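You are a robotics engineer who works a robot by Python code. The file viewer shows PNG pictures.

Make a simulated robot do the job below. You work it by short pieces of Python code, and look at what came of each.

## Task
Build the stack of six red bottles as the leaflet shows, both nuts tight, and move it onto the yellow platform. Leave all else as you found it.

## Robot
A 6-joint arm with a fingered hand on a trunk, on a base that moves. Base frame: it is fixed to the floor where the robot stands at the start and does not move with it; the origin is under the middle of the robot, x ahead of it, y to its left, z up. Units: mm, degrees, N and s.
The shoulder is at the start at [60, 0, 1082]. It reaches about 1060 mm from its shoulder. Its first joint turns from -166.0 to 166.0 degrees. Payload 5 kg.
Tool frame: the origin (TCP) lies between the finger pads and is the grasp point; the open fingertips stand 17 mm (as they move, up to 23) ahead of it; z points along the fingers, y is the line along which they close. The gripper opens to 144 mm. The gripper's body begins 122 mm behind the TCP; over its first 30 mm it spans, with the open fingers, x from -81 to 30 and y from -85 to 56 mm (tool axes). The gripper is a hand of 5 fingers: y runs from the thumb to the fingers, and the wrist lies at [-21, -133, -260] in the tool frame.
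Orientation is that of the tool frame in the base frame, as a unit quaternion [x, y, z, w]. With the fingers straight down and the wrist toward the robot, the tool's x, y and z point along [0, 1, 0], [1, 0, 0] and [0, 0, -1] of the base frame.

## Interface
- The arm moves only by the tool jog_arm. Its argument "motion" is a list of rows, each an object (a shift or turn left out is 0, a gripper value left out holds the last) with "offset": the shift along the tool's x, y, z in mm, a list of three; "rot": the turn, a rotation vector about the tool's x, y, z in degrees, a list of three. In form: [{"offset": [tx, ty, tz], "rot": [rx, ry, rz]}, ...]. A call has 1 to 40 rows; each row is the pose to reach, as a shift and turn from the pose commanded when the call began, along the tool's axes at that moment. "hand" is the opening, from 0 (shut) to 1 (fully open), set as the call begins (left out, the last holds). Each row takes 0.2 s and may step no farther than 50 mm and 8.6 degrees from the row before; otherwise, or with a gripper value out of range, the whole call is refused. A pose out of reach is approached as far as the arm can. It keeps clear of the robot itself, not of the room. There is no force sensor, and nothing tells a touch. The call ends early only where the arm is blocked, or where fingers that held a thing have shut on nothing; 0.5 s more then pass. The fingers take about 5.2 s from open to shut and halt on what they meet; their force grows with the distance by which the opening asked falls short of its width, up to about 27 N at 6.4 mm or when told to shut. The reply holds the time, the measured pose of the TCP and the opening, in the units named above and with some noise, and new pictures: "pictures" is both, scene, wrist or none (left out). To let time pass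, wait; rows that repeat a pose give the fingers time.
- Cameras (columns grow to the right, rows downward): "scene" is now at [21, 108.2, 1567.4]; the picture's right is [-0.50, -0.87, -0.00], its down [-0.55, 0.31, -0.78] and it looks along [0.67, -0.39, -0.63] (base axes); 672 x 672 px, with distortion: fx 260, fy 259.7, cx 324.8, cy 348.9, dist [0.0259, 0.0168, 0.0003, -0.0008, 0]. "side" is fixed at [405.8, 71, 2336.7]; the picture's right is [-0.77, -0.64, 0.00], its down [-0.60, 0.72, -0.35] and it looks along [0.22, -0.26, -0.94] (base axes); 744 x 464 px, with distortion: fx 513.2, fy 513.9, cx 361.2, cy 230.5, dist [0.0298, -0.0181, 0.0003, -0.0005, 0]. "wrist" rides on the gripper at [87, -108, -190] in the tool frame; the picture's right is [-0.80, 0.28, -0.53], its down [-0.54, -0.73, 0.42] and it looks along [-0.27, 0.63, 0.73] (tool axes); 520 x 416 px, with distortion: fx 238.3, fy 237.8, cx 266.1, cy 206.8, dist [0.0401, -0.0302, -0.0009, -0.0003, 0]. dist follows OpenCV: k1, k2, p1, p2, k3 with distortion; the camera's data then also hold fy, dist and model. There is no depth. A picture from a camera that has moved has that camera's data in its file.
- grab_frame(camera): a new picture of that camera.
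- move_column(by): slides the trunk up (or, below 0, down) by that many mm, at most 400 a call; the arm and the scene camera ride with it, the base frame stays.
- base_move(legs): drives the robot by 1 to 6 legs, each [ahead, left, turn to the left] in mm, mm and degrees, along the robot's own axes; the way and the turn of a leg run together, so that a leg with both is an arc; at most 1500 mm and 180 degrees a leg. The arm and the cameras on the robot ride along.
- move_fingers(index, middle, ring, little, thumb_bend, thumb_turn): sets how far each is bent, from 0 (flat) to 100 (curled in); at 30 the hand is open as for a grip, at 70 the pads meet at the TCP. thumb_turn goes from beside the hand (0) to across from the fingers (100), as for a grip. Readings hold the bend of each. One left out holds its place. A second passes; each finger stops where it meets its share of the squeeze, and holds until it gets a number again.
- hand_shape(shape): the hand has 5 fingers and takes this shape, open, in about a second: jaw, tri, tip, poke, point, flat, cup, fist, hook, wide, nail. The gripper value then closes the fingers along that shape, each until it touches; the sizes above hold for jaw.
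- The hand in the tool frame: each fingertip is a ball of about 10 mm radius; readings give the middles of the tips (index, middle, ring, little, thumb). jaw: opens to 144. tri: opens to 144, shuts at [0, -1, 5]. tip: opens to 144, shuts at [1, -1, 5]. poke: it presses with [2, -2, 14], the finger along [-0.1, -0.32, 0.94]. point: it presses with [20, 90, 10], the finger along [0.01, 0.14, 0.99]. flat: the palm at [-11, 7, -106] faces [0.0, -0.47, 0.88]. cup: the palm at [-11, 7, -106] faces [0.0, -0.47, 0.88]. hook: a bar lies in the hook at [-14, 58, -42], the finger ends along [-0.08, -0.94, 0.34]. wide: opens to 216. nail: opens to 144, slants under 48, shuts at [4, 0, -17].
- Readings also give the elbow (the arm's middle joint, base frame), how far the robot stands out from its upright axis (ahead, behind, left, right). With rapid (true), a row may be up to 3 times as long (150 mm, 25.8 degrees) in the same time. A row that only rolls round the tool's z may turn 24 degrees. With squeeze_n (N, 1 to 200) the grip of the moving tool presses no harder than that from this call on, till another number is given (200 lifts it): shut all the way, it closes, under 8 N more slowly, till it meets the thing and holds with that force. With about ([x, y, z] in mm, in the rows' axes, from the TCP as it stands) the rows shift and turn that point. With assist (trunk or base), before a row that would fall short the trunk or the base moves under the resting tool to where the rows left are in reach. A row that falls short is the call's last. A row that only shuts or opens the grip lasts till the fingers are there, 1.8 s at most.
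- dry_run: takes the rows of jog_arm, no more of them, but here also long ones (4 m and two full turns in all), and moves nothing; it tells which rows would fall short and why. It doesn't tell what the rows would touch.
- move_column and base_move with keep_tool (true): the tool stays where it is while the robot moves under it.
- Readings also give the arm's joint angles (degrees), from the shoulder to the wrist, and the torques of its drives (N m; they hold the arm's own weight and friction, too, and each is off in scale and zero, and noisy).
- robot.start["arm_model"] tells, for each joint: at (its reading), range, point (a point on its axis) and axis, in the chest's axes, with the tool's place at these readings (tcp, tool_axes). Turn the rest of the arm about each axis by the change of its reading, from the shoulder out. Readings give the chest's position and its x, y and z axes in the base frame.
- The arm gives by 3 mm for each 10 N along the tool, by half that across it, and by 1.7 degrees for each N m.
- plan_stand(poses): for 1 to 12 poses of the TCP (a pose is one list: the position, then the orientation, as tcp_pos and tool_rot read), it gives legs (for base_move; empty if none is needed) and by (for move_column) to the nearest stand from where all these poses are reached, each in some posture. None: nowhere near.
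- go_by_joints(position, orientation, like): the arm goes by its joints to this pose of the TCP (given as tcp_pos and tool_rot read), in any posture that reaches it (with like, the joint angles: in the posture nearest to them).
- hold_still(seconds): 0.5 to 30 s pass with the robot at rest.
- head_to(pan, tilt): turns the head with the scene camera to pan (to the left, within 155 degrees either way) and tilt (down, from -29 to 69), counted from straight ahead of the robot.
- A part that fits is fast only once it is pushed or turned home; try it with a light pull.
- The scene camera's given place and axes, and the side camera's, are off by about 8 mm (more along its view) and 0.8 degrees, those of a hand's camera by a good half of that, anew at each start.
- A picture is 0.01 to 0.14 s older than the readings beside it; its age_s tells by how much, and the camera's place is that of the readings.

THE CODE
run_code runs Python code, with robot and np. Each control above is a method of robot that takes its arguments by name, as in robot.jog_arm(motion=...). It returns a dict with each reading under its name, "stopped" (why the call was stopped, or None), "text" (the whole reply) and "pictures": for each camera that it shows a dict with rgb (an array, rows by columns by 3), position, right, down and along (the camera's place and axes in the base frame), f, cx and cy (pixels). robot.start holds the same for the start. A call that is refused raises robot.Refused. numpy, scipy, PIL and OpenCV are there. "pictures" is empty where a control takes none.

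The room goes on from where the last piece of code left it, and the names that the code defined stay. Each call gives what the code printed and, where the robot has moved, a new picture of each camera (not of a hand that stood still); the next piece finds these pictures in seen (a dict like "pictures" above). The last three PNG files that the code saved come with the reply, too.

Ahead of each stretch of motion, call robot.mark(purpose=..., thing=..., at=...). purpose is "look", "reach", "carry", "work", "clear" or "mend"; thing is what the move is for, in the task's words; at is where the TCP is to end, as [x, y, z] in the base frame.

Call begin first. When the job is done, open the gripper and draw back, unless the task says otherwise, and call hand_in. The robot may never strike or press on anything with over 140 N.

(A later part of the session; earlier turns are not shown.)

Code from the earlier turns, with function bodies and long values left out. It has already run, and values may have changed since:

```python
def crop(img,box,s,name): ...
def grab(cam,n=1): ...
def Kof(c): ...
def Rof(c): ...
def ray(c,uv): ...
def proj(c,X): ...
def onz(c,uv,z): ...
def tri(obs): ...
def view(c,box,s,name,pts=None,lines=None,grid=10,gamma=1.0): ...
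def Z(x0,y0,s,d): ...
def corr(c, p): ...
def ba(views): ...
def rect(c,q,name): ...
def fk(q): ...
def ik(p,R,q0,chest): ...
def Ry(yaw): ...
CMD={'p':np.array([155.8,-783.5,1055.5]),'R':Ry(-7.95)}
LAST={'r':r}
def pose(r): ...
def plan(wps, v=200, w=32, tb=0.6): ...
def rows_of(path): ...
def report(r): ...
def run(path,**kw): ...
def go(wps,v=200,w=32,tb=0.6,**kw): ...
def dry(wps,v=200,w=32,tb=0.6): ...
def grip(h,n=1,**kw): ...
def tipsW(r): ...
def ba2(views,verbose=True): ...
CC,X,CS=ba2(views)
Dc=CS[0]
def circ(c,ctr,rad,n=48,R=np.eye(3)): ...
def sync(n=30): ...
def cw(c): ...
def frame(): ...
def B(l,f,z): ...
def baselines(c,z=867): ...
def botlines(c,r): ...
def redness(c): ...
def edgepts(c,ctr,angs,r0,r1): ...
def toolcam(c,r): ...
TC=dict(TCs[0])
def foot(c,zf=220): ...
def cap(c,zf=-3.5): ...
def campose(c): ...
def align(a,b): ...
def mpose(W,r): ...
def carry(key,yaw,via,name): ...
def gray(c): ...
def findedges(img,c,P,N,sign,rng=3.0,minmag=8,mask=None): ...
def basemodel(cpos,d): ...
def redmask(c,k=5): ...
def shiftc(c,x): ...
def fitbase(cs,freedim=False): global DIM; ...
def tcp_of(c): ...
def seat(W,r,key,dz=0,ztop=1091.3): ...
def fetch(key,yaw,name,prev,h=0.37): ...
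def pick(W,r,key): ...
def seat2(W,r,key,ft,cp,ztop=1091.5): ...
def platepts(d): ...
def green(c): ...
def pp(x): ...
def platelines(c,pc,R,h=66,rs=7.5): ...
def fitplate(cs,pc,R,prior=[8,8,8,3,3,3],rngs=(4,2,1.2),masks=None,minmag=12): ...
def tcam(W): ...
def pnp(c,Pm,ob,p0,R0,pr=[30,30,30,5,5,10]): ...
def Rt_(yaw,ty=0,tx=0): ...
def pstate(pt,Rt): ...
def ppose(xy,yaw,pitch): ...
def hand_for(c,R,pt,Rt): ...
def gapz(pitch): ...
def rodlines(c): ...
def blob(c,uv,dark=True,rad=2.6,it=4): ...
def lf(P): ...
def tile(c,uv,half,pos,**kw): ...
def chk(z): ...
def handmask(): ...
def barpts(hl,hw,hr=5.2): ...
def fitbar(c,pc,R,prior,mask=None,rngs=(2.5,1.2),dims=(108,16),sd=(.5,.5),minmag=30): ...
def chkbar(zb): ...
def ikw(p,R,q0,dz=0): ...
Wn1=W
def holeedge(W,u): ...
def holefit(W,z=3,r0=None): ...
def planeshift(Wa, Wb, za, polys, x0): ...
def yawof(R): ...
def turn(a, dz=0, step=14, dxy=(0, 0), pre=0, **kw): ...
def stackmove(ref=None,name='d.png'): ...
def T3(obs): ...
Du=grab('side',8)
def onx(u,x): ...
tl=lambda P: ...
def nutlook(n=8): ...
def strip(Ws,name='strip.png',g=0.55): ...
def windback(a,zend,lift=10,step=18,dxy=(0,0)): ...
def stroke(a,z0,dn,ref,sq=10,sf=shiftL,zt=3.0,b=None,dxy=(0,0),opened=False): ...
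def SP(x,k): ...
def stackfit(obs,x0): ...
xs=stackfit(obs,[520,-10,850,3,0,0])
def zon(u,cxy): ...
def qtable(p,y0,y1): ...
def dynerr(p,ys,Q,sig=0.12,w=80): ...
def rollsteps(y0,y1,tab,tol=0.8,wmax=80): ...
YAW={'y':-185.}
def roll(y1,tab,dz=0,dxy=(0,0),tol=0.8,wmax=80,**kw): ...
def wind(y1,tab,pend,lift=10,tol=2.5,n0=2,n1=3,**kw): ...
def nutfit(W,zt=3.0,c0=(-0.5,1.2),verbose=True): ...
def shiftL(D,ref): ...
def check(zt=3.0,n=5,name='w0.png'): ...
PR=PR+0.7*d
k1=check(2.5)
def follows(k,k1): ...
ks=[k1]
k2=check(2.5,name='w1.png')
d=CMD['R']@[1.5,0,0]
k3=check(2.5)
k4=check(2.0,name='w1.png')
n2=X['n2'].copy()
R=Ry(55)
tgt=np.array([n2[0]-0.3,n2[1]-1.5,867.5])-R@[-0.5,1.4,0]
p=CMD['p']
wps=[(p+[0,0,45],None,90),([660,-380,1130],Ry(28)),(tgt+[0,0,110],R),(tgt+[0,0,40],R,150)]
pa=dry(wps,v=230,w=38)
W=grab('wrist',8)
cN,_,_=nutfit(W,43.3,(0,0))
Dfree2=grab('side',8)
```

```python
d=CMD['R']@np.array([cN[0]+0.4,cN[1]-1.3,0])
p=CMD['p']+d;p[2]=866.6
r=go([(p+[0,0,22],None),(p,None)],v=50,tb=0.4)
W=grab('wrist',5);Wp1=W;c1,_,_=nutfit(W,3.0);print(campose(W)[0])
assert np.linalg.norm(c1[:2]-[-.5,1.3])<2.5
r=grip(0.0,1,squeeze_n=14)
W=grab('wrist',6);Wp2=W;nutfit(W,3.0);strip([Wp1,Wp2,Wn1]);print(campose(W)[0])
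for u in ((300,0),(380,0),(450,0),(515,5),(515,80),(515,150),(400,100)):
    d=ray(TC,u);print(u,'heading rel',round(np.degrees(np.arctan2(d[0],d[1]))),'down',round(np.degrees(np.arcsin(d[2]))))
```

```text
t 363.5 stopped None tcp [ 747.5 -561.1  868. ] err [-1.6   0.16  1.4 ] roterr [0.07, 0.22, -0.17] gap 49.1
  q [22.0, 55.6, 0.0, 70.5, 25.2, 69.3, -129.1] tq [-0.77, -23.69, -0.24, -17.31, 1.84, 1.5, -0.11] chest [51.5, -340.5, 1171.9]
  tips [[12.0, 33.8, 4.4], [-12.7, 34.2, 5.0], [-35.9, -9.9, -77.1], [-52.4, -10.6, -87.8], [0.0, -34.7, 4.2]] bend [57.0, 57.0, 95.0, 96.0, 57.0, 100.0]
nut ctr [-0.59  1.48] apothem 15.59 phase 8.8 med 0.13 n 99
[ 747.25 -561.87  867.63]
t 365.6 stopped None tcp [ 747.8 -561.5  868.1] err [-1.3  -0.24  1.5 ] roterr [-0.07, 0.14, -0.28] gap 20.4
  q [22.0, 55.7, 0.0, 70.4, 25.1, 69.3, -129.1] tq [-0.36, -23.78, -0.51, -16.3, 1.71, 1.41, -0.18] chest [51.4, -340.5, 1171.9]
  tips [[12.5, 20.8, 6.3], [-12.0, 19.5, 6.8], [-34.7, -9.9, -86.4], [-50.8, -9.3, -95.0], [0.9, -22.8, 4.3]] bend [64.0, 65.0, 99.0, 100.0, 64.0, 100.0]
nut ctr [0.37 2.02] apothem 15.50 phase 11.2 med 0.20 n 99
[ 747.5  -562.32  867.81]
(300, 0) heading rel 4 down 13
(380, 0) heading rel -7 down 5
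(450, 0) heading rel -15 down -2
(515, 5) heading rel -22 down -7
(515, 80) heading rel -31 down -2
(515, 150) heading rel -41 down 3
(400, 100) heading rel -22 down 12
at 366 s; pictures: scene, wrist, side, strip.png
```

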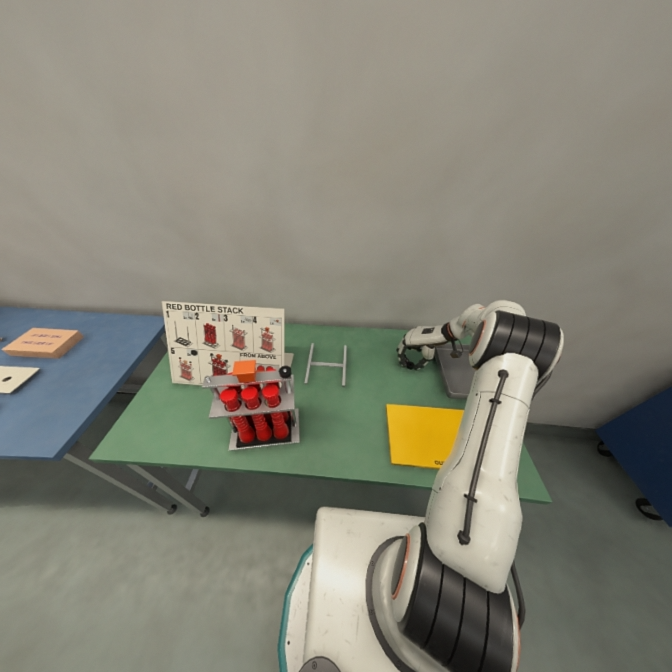

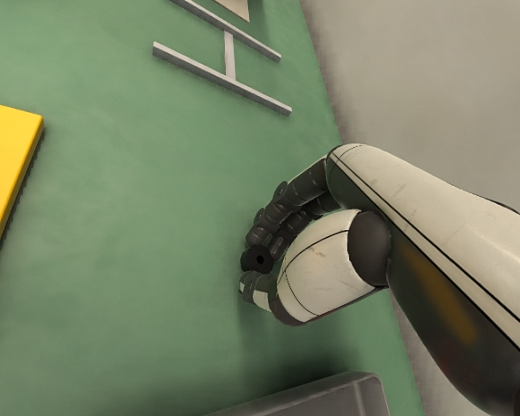

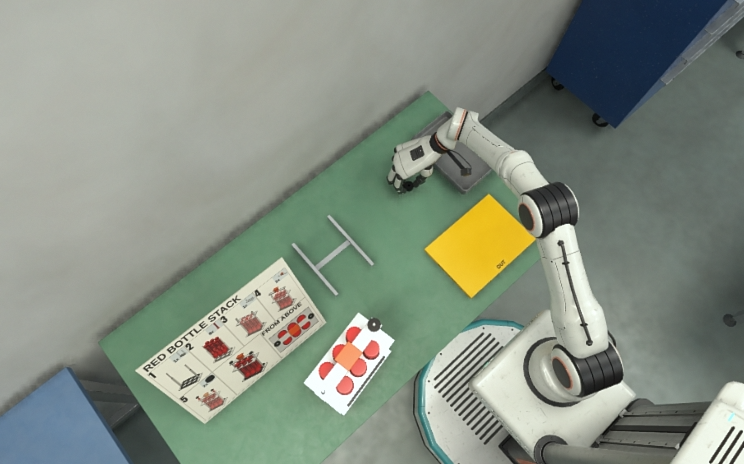

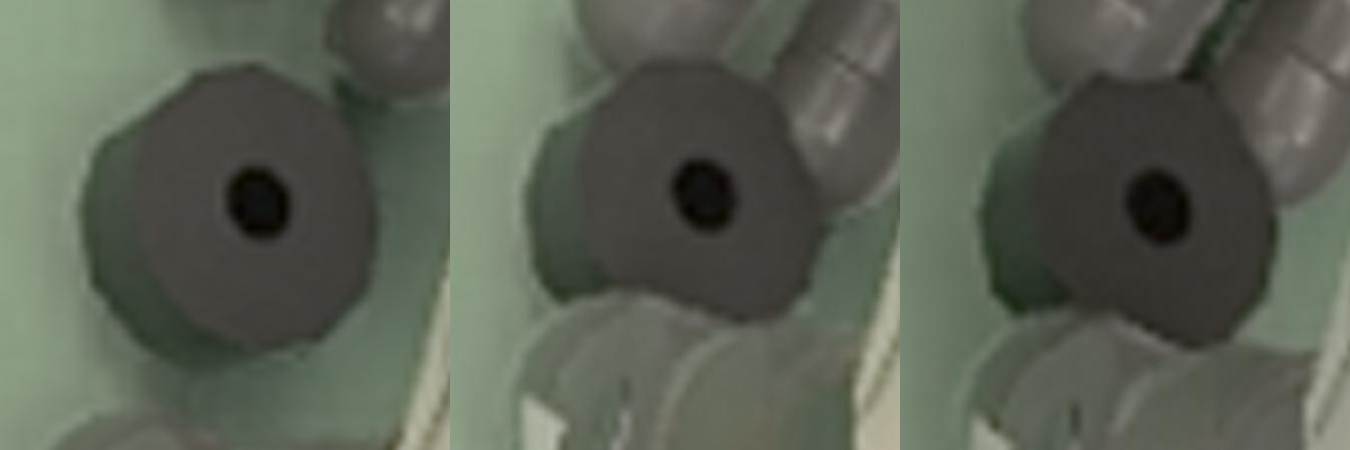

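```python
robot.mark(purpose='carry',thing='second nut',at=[514,74,1142])
p=CMD['p']
wps=[(p+[0,0,30],None,80),(p+[-40,50,58],Ry(64)),([560,-285,936],Ry(106))]
pa=dry(wps,v=230,w=40)
q=np.array(LAST['r']['joint angles'])
for P,R in pa: q,e=ikw(P,R,q,90)
print(np.round(q),e)
assert q[6]>-170 and e<1
r=run(pa)
W=grab('wrist',12);We=W;c=cw(W);u=proj(c,SP(xs,'rR'));print(u);nutfit(W,3.0)
view(W,(int(u[0])-55,int(u[1])-45,int(u[0])+45,int(u[1])+55),10,'w.png',grid=10,gamma=0.7)
```

```text
13 every row is in reach
fingertips at the last pose, as now bent (base frame): [[541.0, -268.0, 929.0], [566.0, -263.0, 929.0], [595.0, -284.0, 1021.0], [611.0, -280.0, 1030.0], [564.0, -307.0, 931.0]]
[  -1.   28.    0.  109.   16.   77. -157.] 7.770087065988756e-10
t 369.2 stopped None tcp [ 559.1 -285.2  934.5] err [-0.9 -0.2 -1.5] roterr [0.02, -0.11, 0.1] gap 20.3
  q [-1.2, 27.8, 0.0, 108.8, 16.2, 76.8, -157.5] tq [0.18, -17.84, -0.33, -14.49, 1.51, 2.54, -0.15] chest [50.2, -339.8, 1172.5]
  tips [[12.5, 20.8, 6.3], [-12.6, 18.9, 5.4], [-35.5, -6.7, -93.6], [-52.2, -8.3, -100.1], [0.9, -22.8, 4.3]] bend [64.0, 65.0, 100.0, 100.0, 64.0, 100.0]
[464.9  24.8]
nut ctr [0.64 1.86] apothem 15.33 phase 11.2 med 0.21 n 110
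at 369 s; pictures: scene, wrist, side, w.png
```

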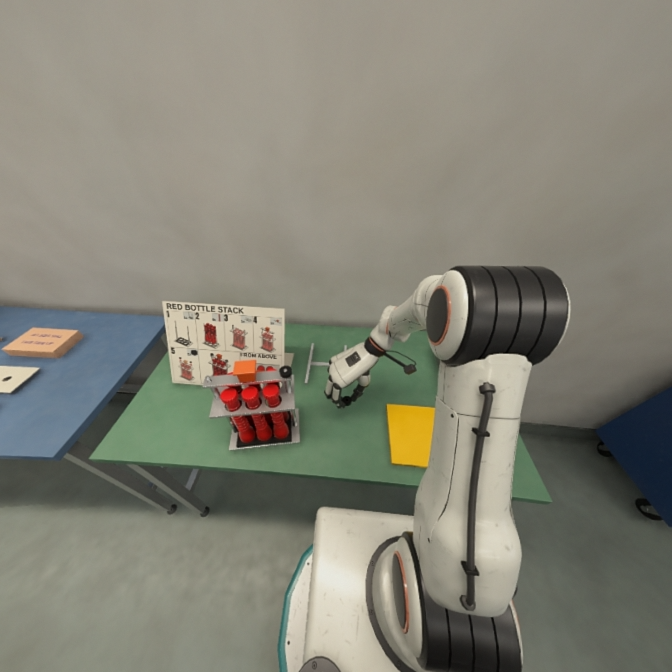

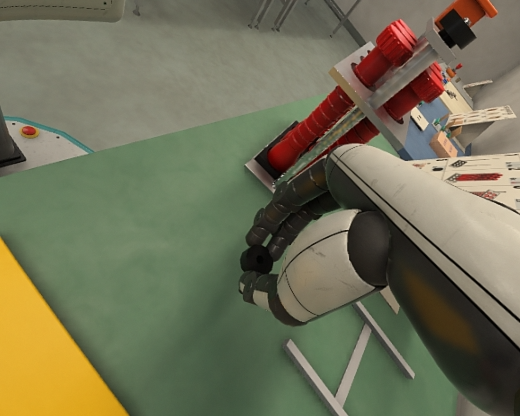

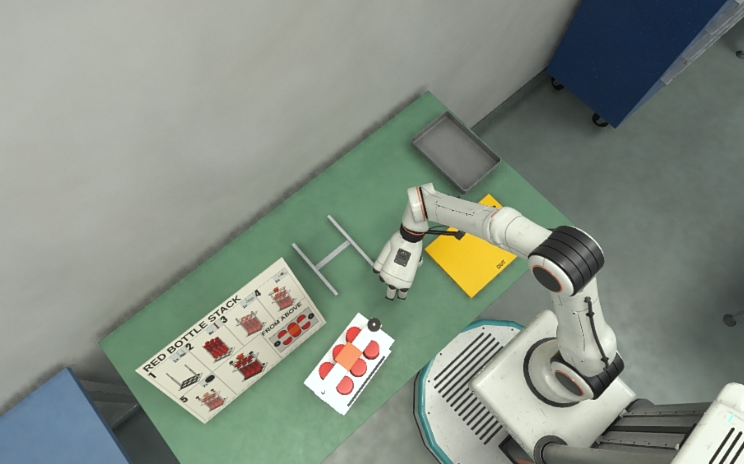

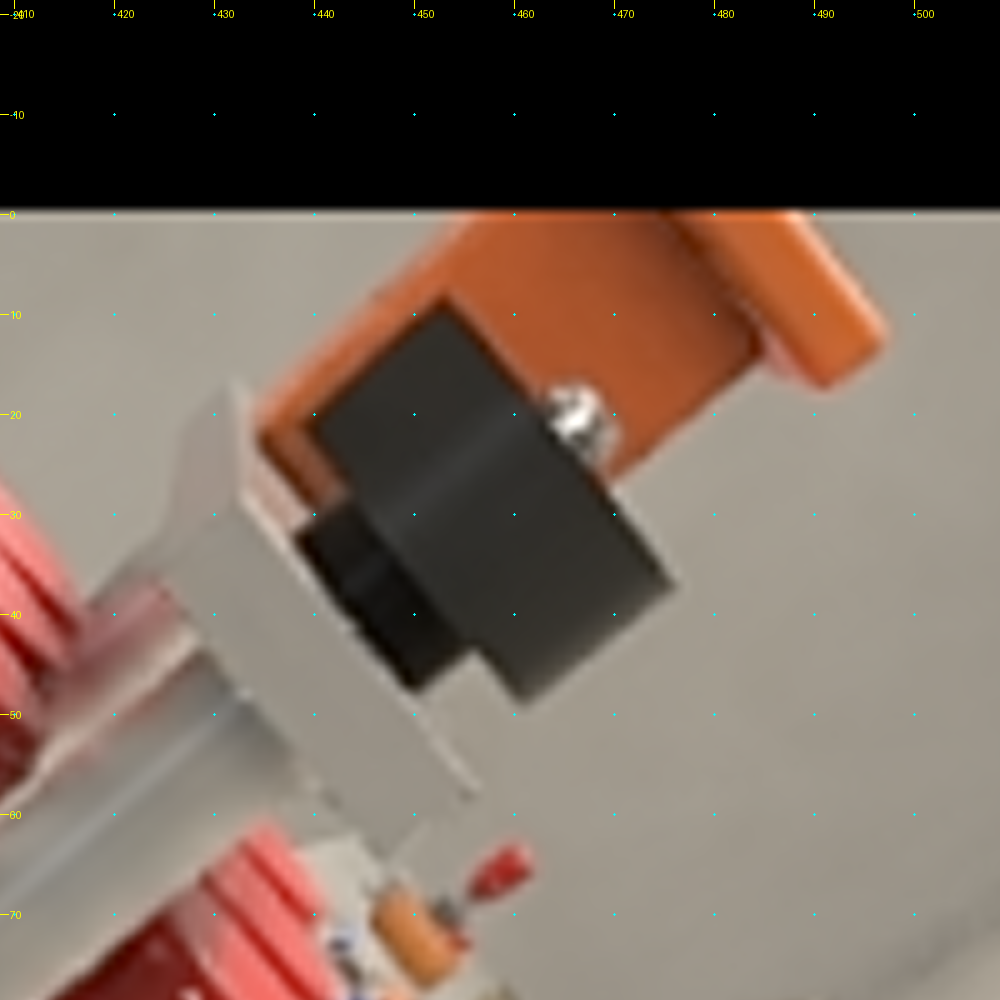

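```python
view(We,(235,0,505,205),4.5,'w1.png',grid=0,gamma=0.8)
# rod places from the free side picture
uR=blob(Dfree2,(373.6,324),False,2.2);uR0=blob(Du,(366.3,332),False,2.2);print(onz(Dc,uR,1137.5),onz(Dc,uR0,1137.5),SP(xs,'rR'),SP(xs,'rL'))
PL=np.r_[(SP(xs,'rL')+[0,-1.3,0])[:2],1188.]
p=CMD['p']
wps=[([552,-250,1130],Ry(112)),([535,-140,1222],Ry(128)),([515,55,1218],Ry(152)),(PL,Ry(155),100)]
pa=dry(wps,v=230,w=40)
q=np.array(LAST['r']['joint angles']);m=0
for P,R in pa: q,e=ikw(P,R,q,90);m=min(m,q[6])
print(np.round(q),e,m,[np.round(P).astype(int).tolist() for P,R in pa])
assert m>-169 and e<1
r=run(pa);YAW['y']=155.
W=grab('wrist',10);WL0=W;nutfit(W,3.0);print(campose(W)[0]);view(W,(205,235,285,305),12,'w0.png',grid=5,gamma=0.7)
S=grab('scene',12);view(S,(185,350,230,395),20,'s.png',grid=5,gamma=0.8)
```

```text
[ 522.52 -111.68 1137.5 ] [ 523.01  -85.81 1137.5 ] [ 524.38 -112.87 1135.62] [ 513.72   74.83 1135.54]
17 every row is in reach
fingertips at the last pose, as now bent (base frame): [[488.0, 72.0, 1180.0], [501.0, 93.0, 1180.0], [534.0, 104.0, 1279.0], [542.0, 118.0, 1286.0], [533.0, 64.0, 1182.0]]
[ -44.   37.    0.   56.  -16.  132. -164.] 6.570986522379627e-10 -164.3612572365284 [[560, -284, 943], [559, -280, 965], [557, -274, 1000], [556, -266, 1043], [554, -256, 1086], [551, -239, 1125], [546, -214, 1158], [541, -181, 1187], [536, -145, 1207], [532, -105, 1218], [527, -61, 1220], [522, -17, 1219], [518, 22, 1216], [516, 51, 1208], [514, 67, 1199], [514, 72, 1191], [514, 74, 1188]]
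t 373.6 stopped None tcp [ 512.4   73.4 1185.5] err [-1.32 -0.13 -2.5 ] roterr [-0.06, 0.1, -0.16] gap 19.1
  q [-43.7, 37.0, 0.0, 56.3, -15.0, 131.4, -163.7] tq [0.03, -22.8, -0.39, -19.4, 2.11, 2.64, -0.15] chest [50.0, -337.1, 1171.6]
  tips [[11.1, 20.6, 5.1], [-12.2, 18.1, 6.3], [-35.5, -6.6, -93.1], [-52.2, -8.3, -100.1], [1.5, -22.9, 4.6]] bend [64.0, 65.0, 100.0, 100.0, 65.0, 100.0]
nut ctr [0.65 1.21] apothem 15.36 phase 13.6 med 0.24 n 103
[ 513.19   73.62 1184.02]
at 374 s; pictures: scene, wrist, side, w1.png, w0.png, s.png
```

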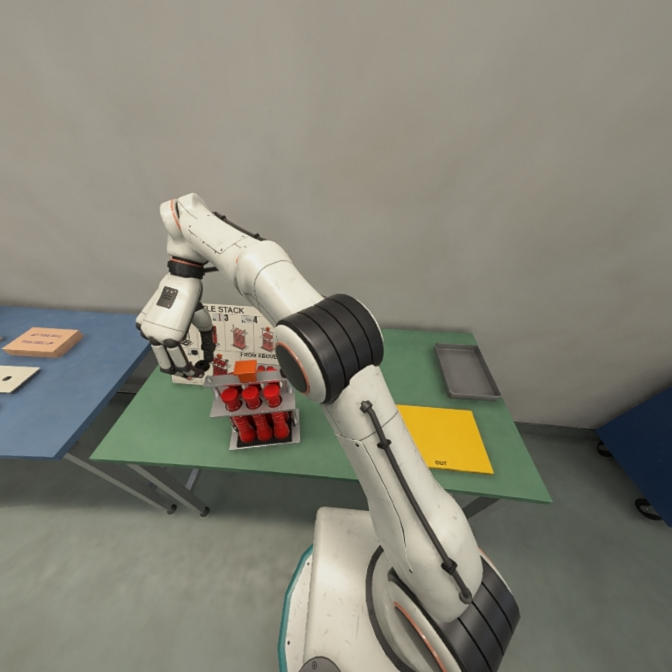

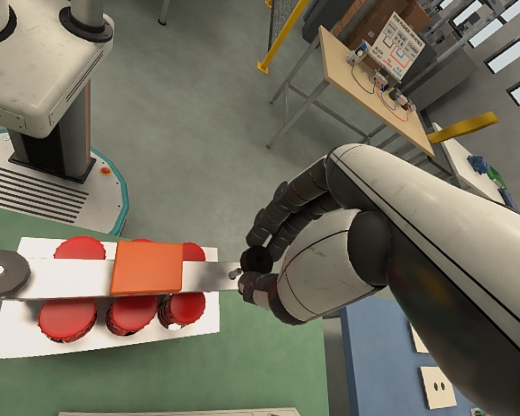

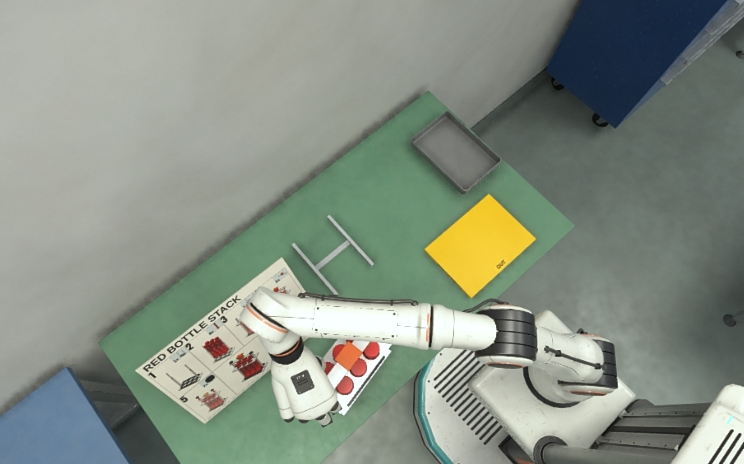

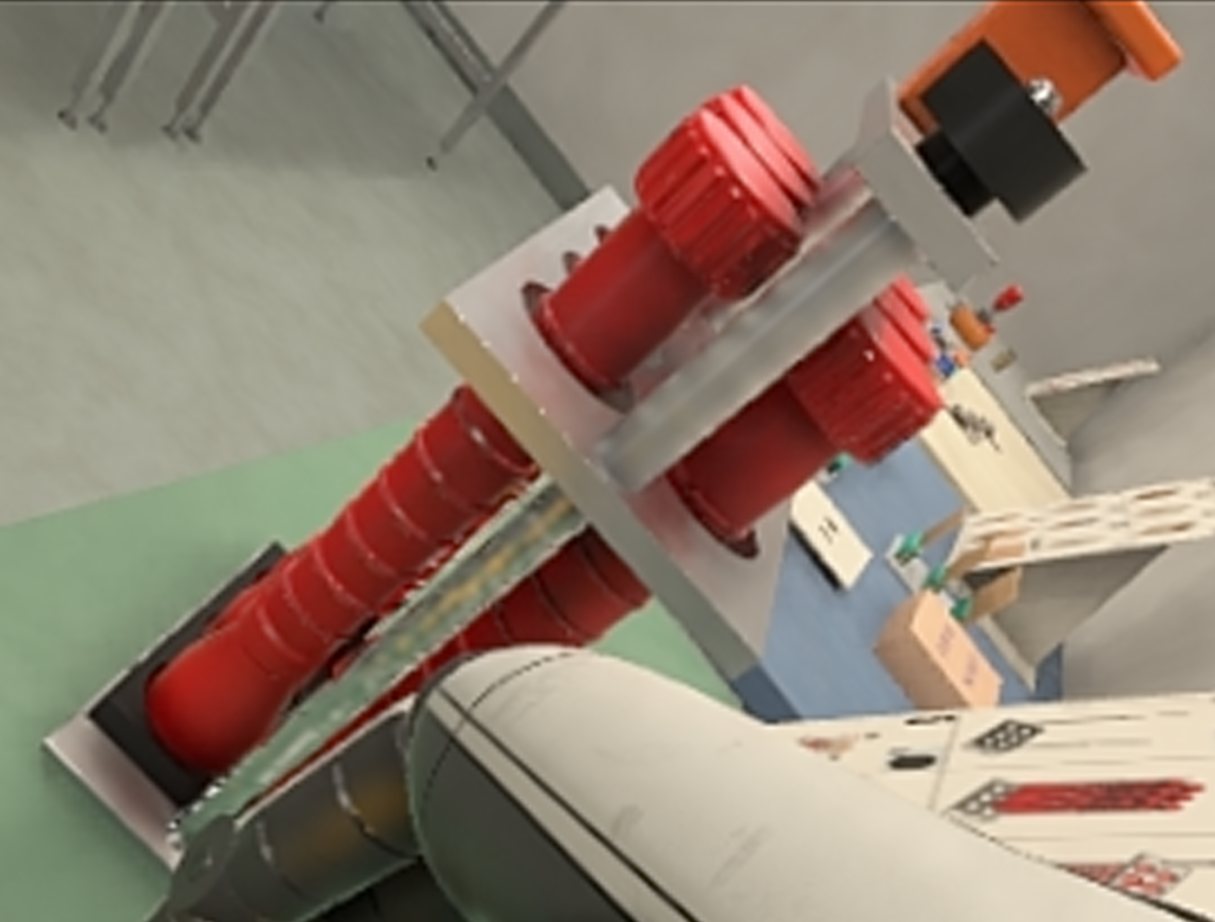

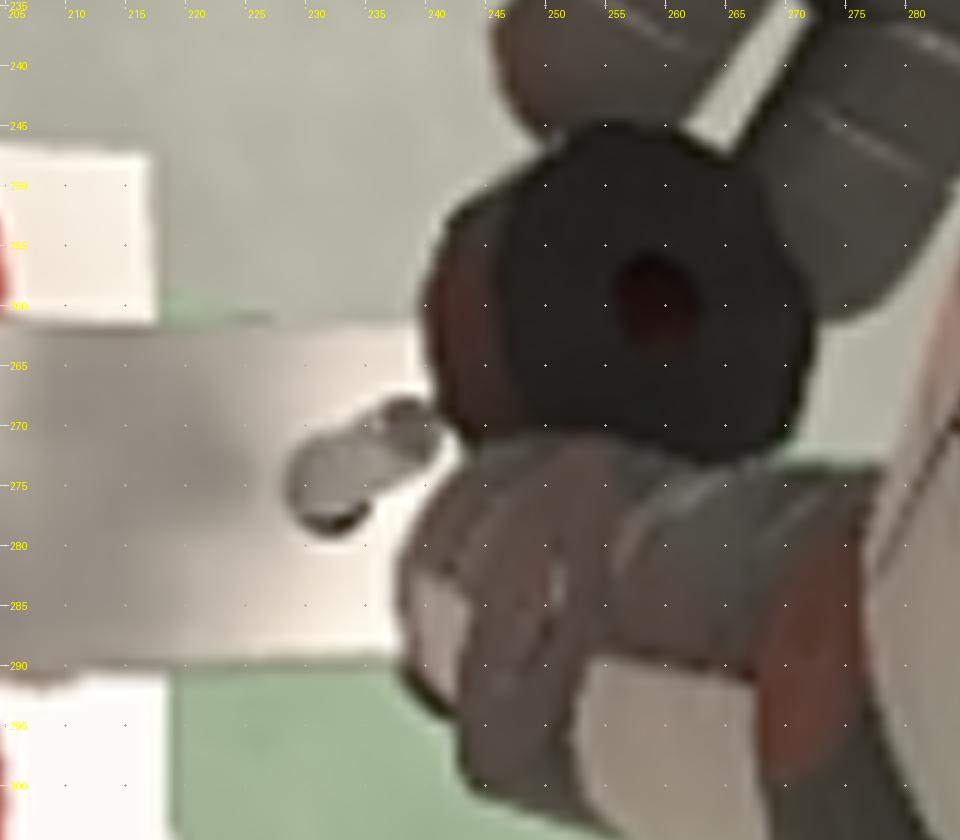

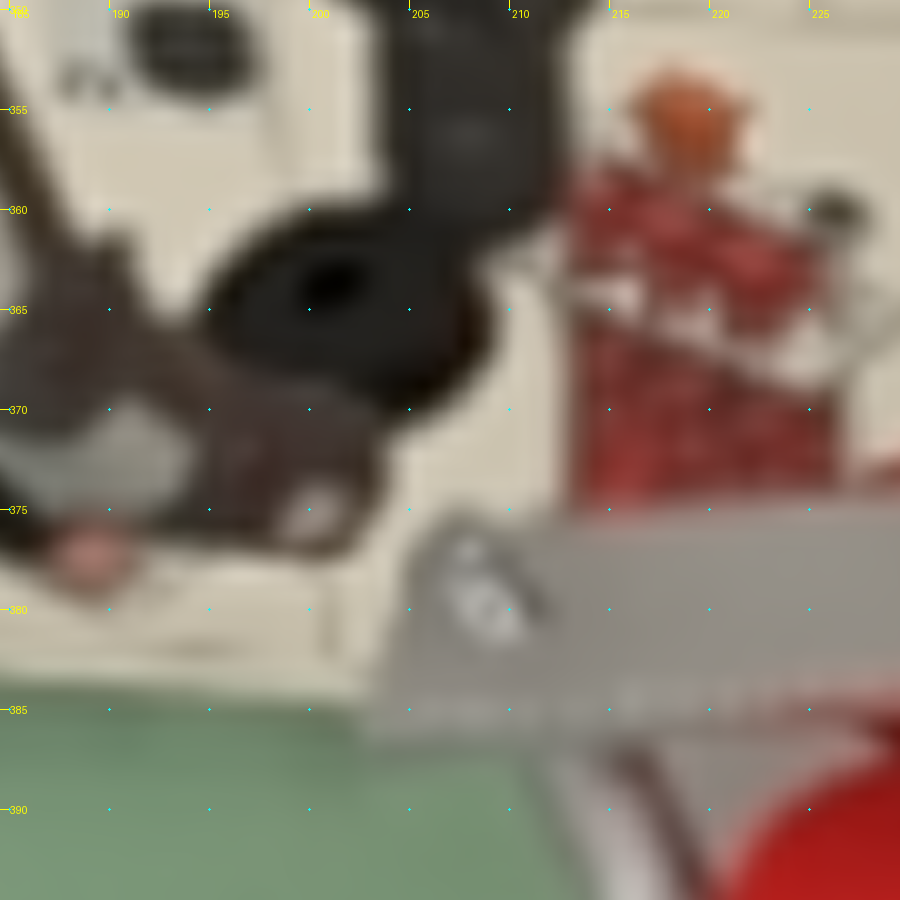

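```python
ur=blob(W,(238.6,270.2),True,3.0);print(ur)
for z in (47,49,51): print(onz(TC,ur,z),onz(TC,(238.6,270.2),z))
uh=np.array([259.3,259.7]);print(onz(TC,uh,3.5),nutfit(W,3.5)[0])
Sc=corr(S,CC['scene']);un=blob(S,(201.2,363.7),True,2.2);print(un,onz(Sc,un,1181.3),onz(Sc,(207.9,376.7),1135.6),onz(Sc,(209.8,380.5),1117))
# depth from known sizes in the wrist picture: right nut and handle corners
view(W,(0,220,240,340),5,'w1.png',grid=10)
```

```text
[242.25 268.18]
[-2.   4.8 47. ] [ 1.13  0.55 47.  ]
[-2.73  5.72 49.  ] [ 0.43  1.43 49.  ]
[-3.45  6.65 51.  ] [-0.27  2.32 51.  ]
nut ctr [0.41 1.52] apothem 15.37 phase 13.4 med 0.22 n 103
[0.48 1.49 3.5 ] [0.41 1.52 3.5 ]
[201.09 363.73] [ 515.26   78.21 1181.3 ] [ 512.71   76.65 1135.6 ] [ 515.32   78.56 1117.  ]
at 374 s; pictures: w1.png
```

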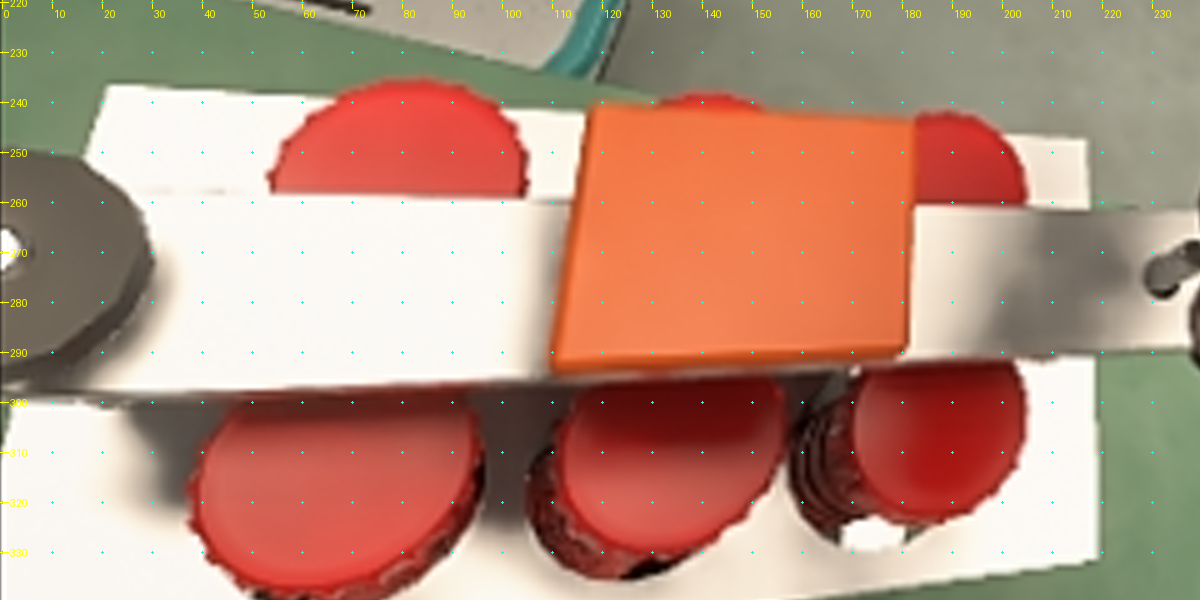

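```python
for z in (47,49,51): print(z,np.linalg.norm(onz(TC,(0.0,269),z)-onz(TC,(238.6,270.2),z)))
p=CMD['p'].copy()
r=go([(p+[0,0,-23],None,50),(p+[0,0,-33.5],None,14)],tb=0.4)
W=grab('wrist',6);WL1=W;nutfit(W,3.5);print(campose(W)[0]);view(W,(205,235,285,305),12,'w0.png',grid=5,gamma=0.7)
```

```text
47 187.5376012847162
49 189.0852996070945
51 190.63299792947288
t 375.9 stopped None tcp [ 513.2   74.6 1152.2] err [-0.52  1.07 -2.3 ] roterr [0.04, 0.16, -0.32] gap 20.8
  q [-43.6, 37.1, 0.0, 60.6, -11.6, 125.2, -162.3] tq [-0.45, -22.26, -0.2, -19.75, 1.88, 2.83, -0.06] chest [50.0, -337.1, 1171.6]
  tips [[11.1, 20.6, 5.1], [-12.2, 18.1, 6.3], [-35.5, -6.6, -93.1], [-52.2, -8.3, -100.1], [0.0, -22.7, 3.2]] bend [64.0, 65.0, 100.0, 100.0, 63.0, 100.0]
nut ctr [-0.1   1.84] apothem 15.23 phase 18.1 med 0.29 n 114
[ 514.68   72.45 1151.84]
at 376 s; pictures: scene, wrist, side, w0.png
```

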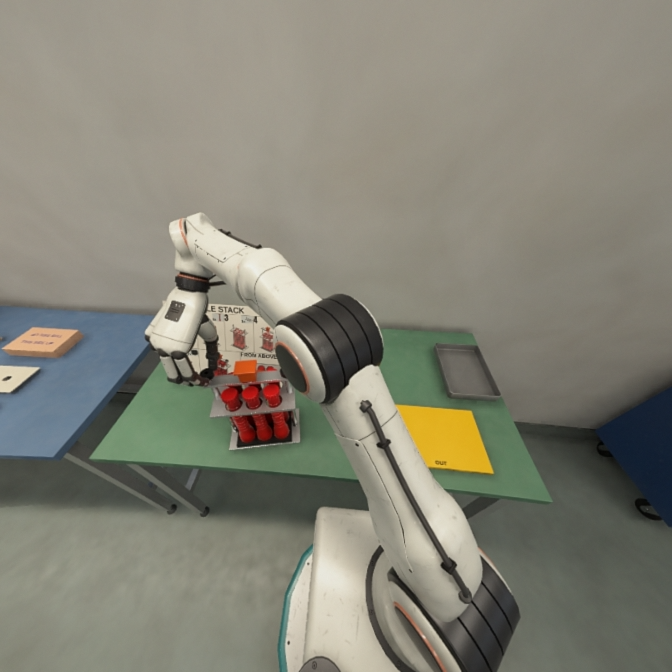

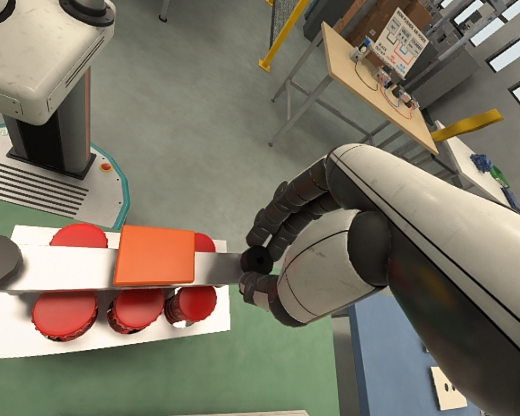

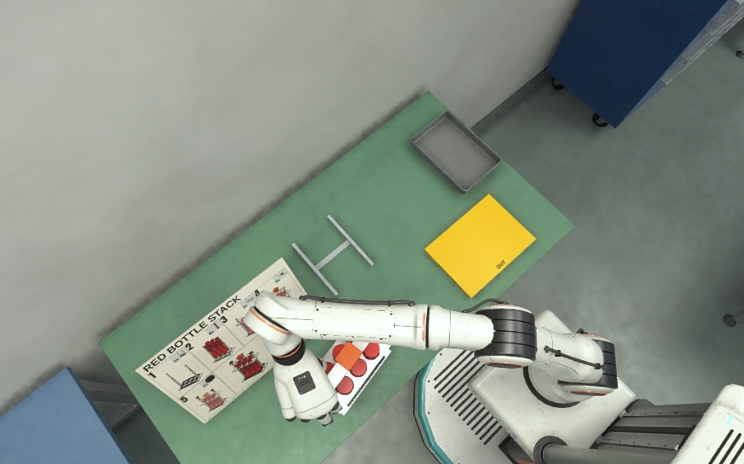

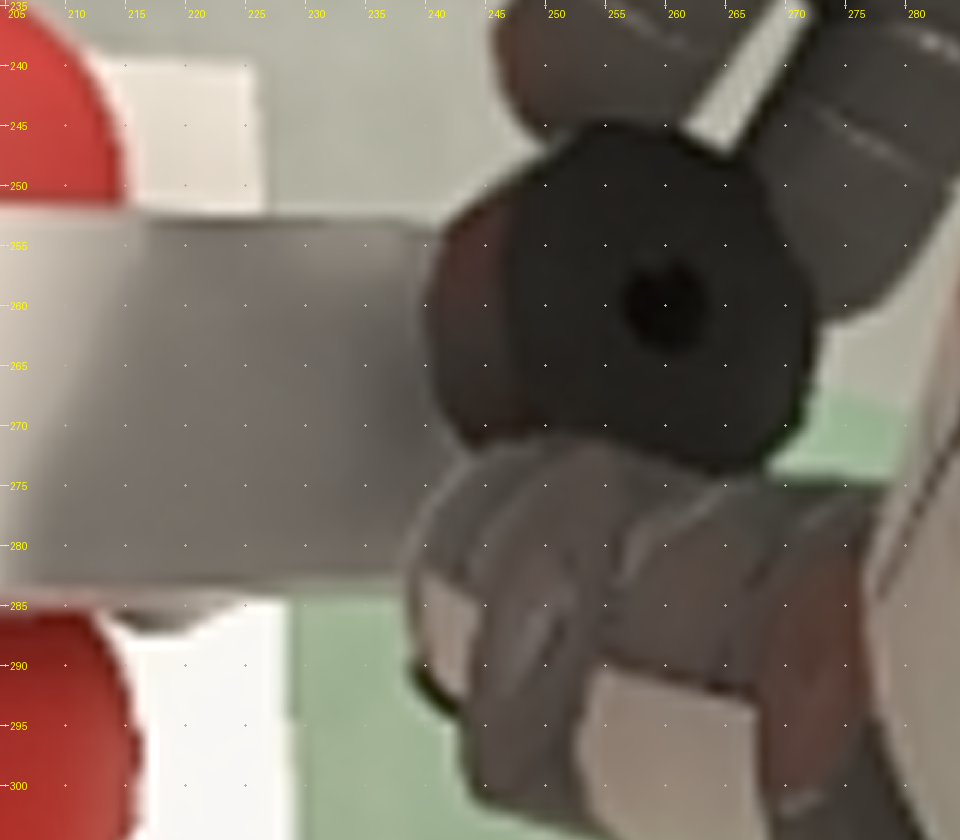

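```python
p=CMD['p'].copy();p[2]=1142.3
r=go([(p,None,16)],tb=0.3)
W=grab('wrist',6);WL2=W;nutfit(W,3.5);print(campose(W)[0]);view(W,(205,235,285,305),12,'w0.png',grid=5,gamma=0.7)
```

```text
t 377.3 stopped None tcp [ 512.    74.1 1142.4] err [-1.72  0.57  0.1 ] roterr [-0.06, 0.1, -0.32] gap 20.8
  q [-43.7, 37.1, 0.0, 62.1, -10.5, 123.2, -161.8] tq [-1.13, -21.22, -0.11, -16.96, 1.69, 2.81, 0.06] chest [50.0, -337.2, 1171.7]
  tips [[11.9, 19.4, 4.7], [-12.2, 18.1, 6.3], [-35.5, -6.6, -93.1], [-52.2, -8.3, -100.1], [0.0, -22.7, 3.2]] bend [64.0, 65.0, 100.0, 100.0, 63.0, 100.0]
nut ctr [-0.28  2.  ] apothem 15.43 phase 10.7 med 0.25 n 117
[ 514.96   74.4  1141.99]
at 377 s; pictures: scene, wrist, side, w0.png
```

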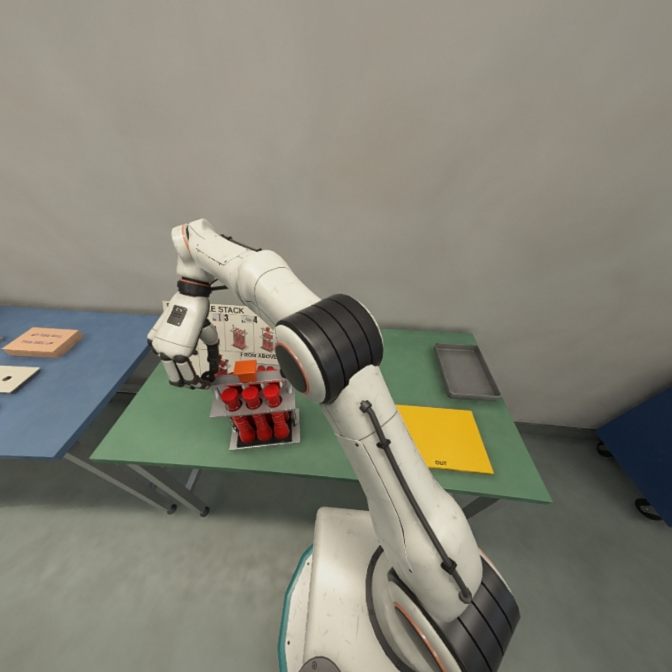

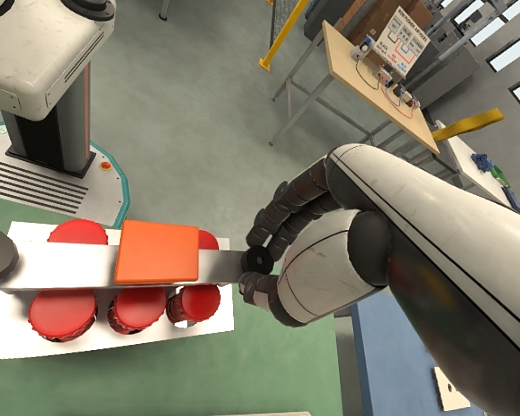

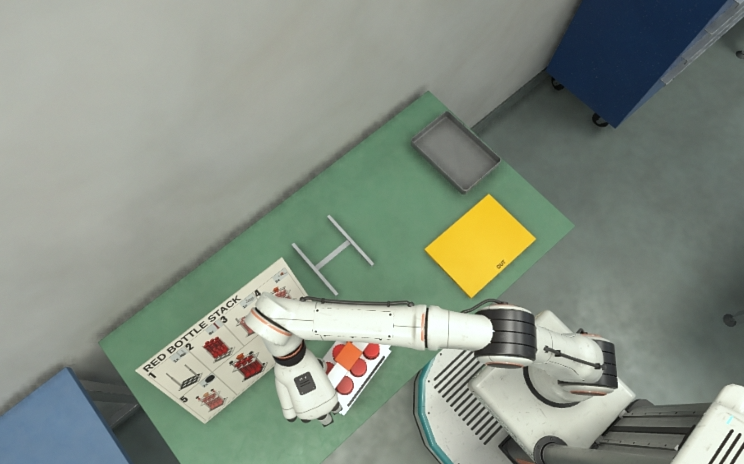

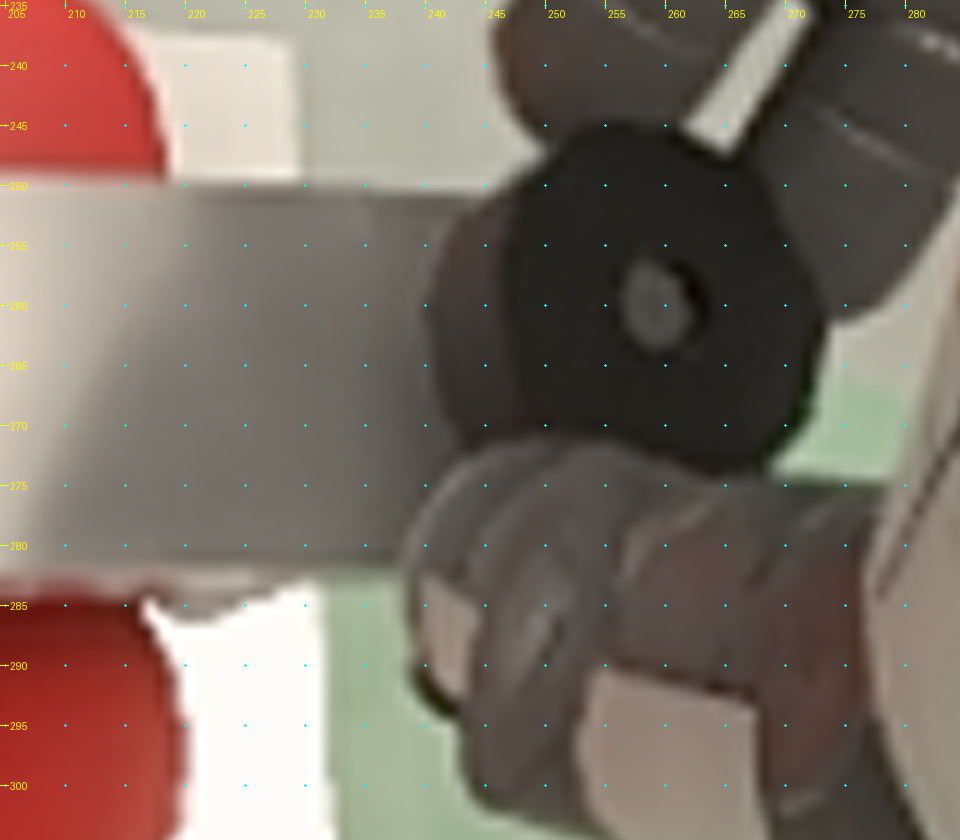

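```python
robot.mark(purpose='work',thing='second nut',at=[514,74,1136])
def check(zt=3.0,n=5,name='w0.png'):
    W=grab('wrist',n);c,ph,m=nutfit(W,zt);print('   yaw',YAW['y'],'nut angle %.1f'%((ph-YAW['y']+3.25)%30),'campose',campose(W)[0],'cmd',CMD['p'])
    view(W,(225,228,295,298),12,name,grid=5,gamma=0.6);return dict(W=W,c=c,ph=ph,m=m,sh=0)
print(len(rollsteps(155,-40,'L')),np.round(np.diff(rollsteps(155,-40,'L')),1))
r=roll(-40,'L',dz=-1.0,dxy=(-0.2,0));TOT=195
k=check(3.5);D=stackmove(Dfree2);view(D,(295,305,410,425),8,'d.png',grid=10)
```

```text
25 [-10.  -14.  -16.  -13.7  -9.   -7.4  -6.6  -6.3  -6.2  -6.1  -6.   -6.   -6.   -6.   -6.   -6.1  -6.5  -7.3  -9.  -12.4 -11.   -7.4  -4.   -0.9]
t 382.7 stopped None tcp [ 511.4   73.2 1140.4] err [-2.12 -0.33 -0.9 ] roterr [-0.26, 0.01, -0.2] gap 22.2
  q [-67.6, 21.3, 0.0, 86.1, -67.0, 98.5, 78.1] tq [-1.37, -17.17, -0.41, -18.31, -1.7, -0.83, -0.1] chest [50.6, -338.4, 1171.6]
  tips [[12.6, 21.2, 5.0], [-11.3, 18.0, 5.3], [-35.5, -6.6, -93.1], [-52.2, -8.3, -100.1], [0.0, -22.7, 3.2]] bend [64.0, 66.0, 100.0, 100.0, 63.0, 100.0]
nut ctr [-0.29  2.29] apothem 15.48 phase 10.7 med 0.17 n 112
   yaw -40 nut angle 24.0 campose [ 511.92   73.2  1140.24] cmd [ 513.52   73.53 1141.3 ]
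at 383 s; pictures: scene, wrist, side, w0.png, d.png
```

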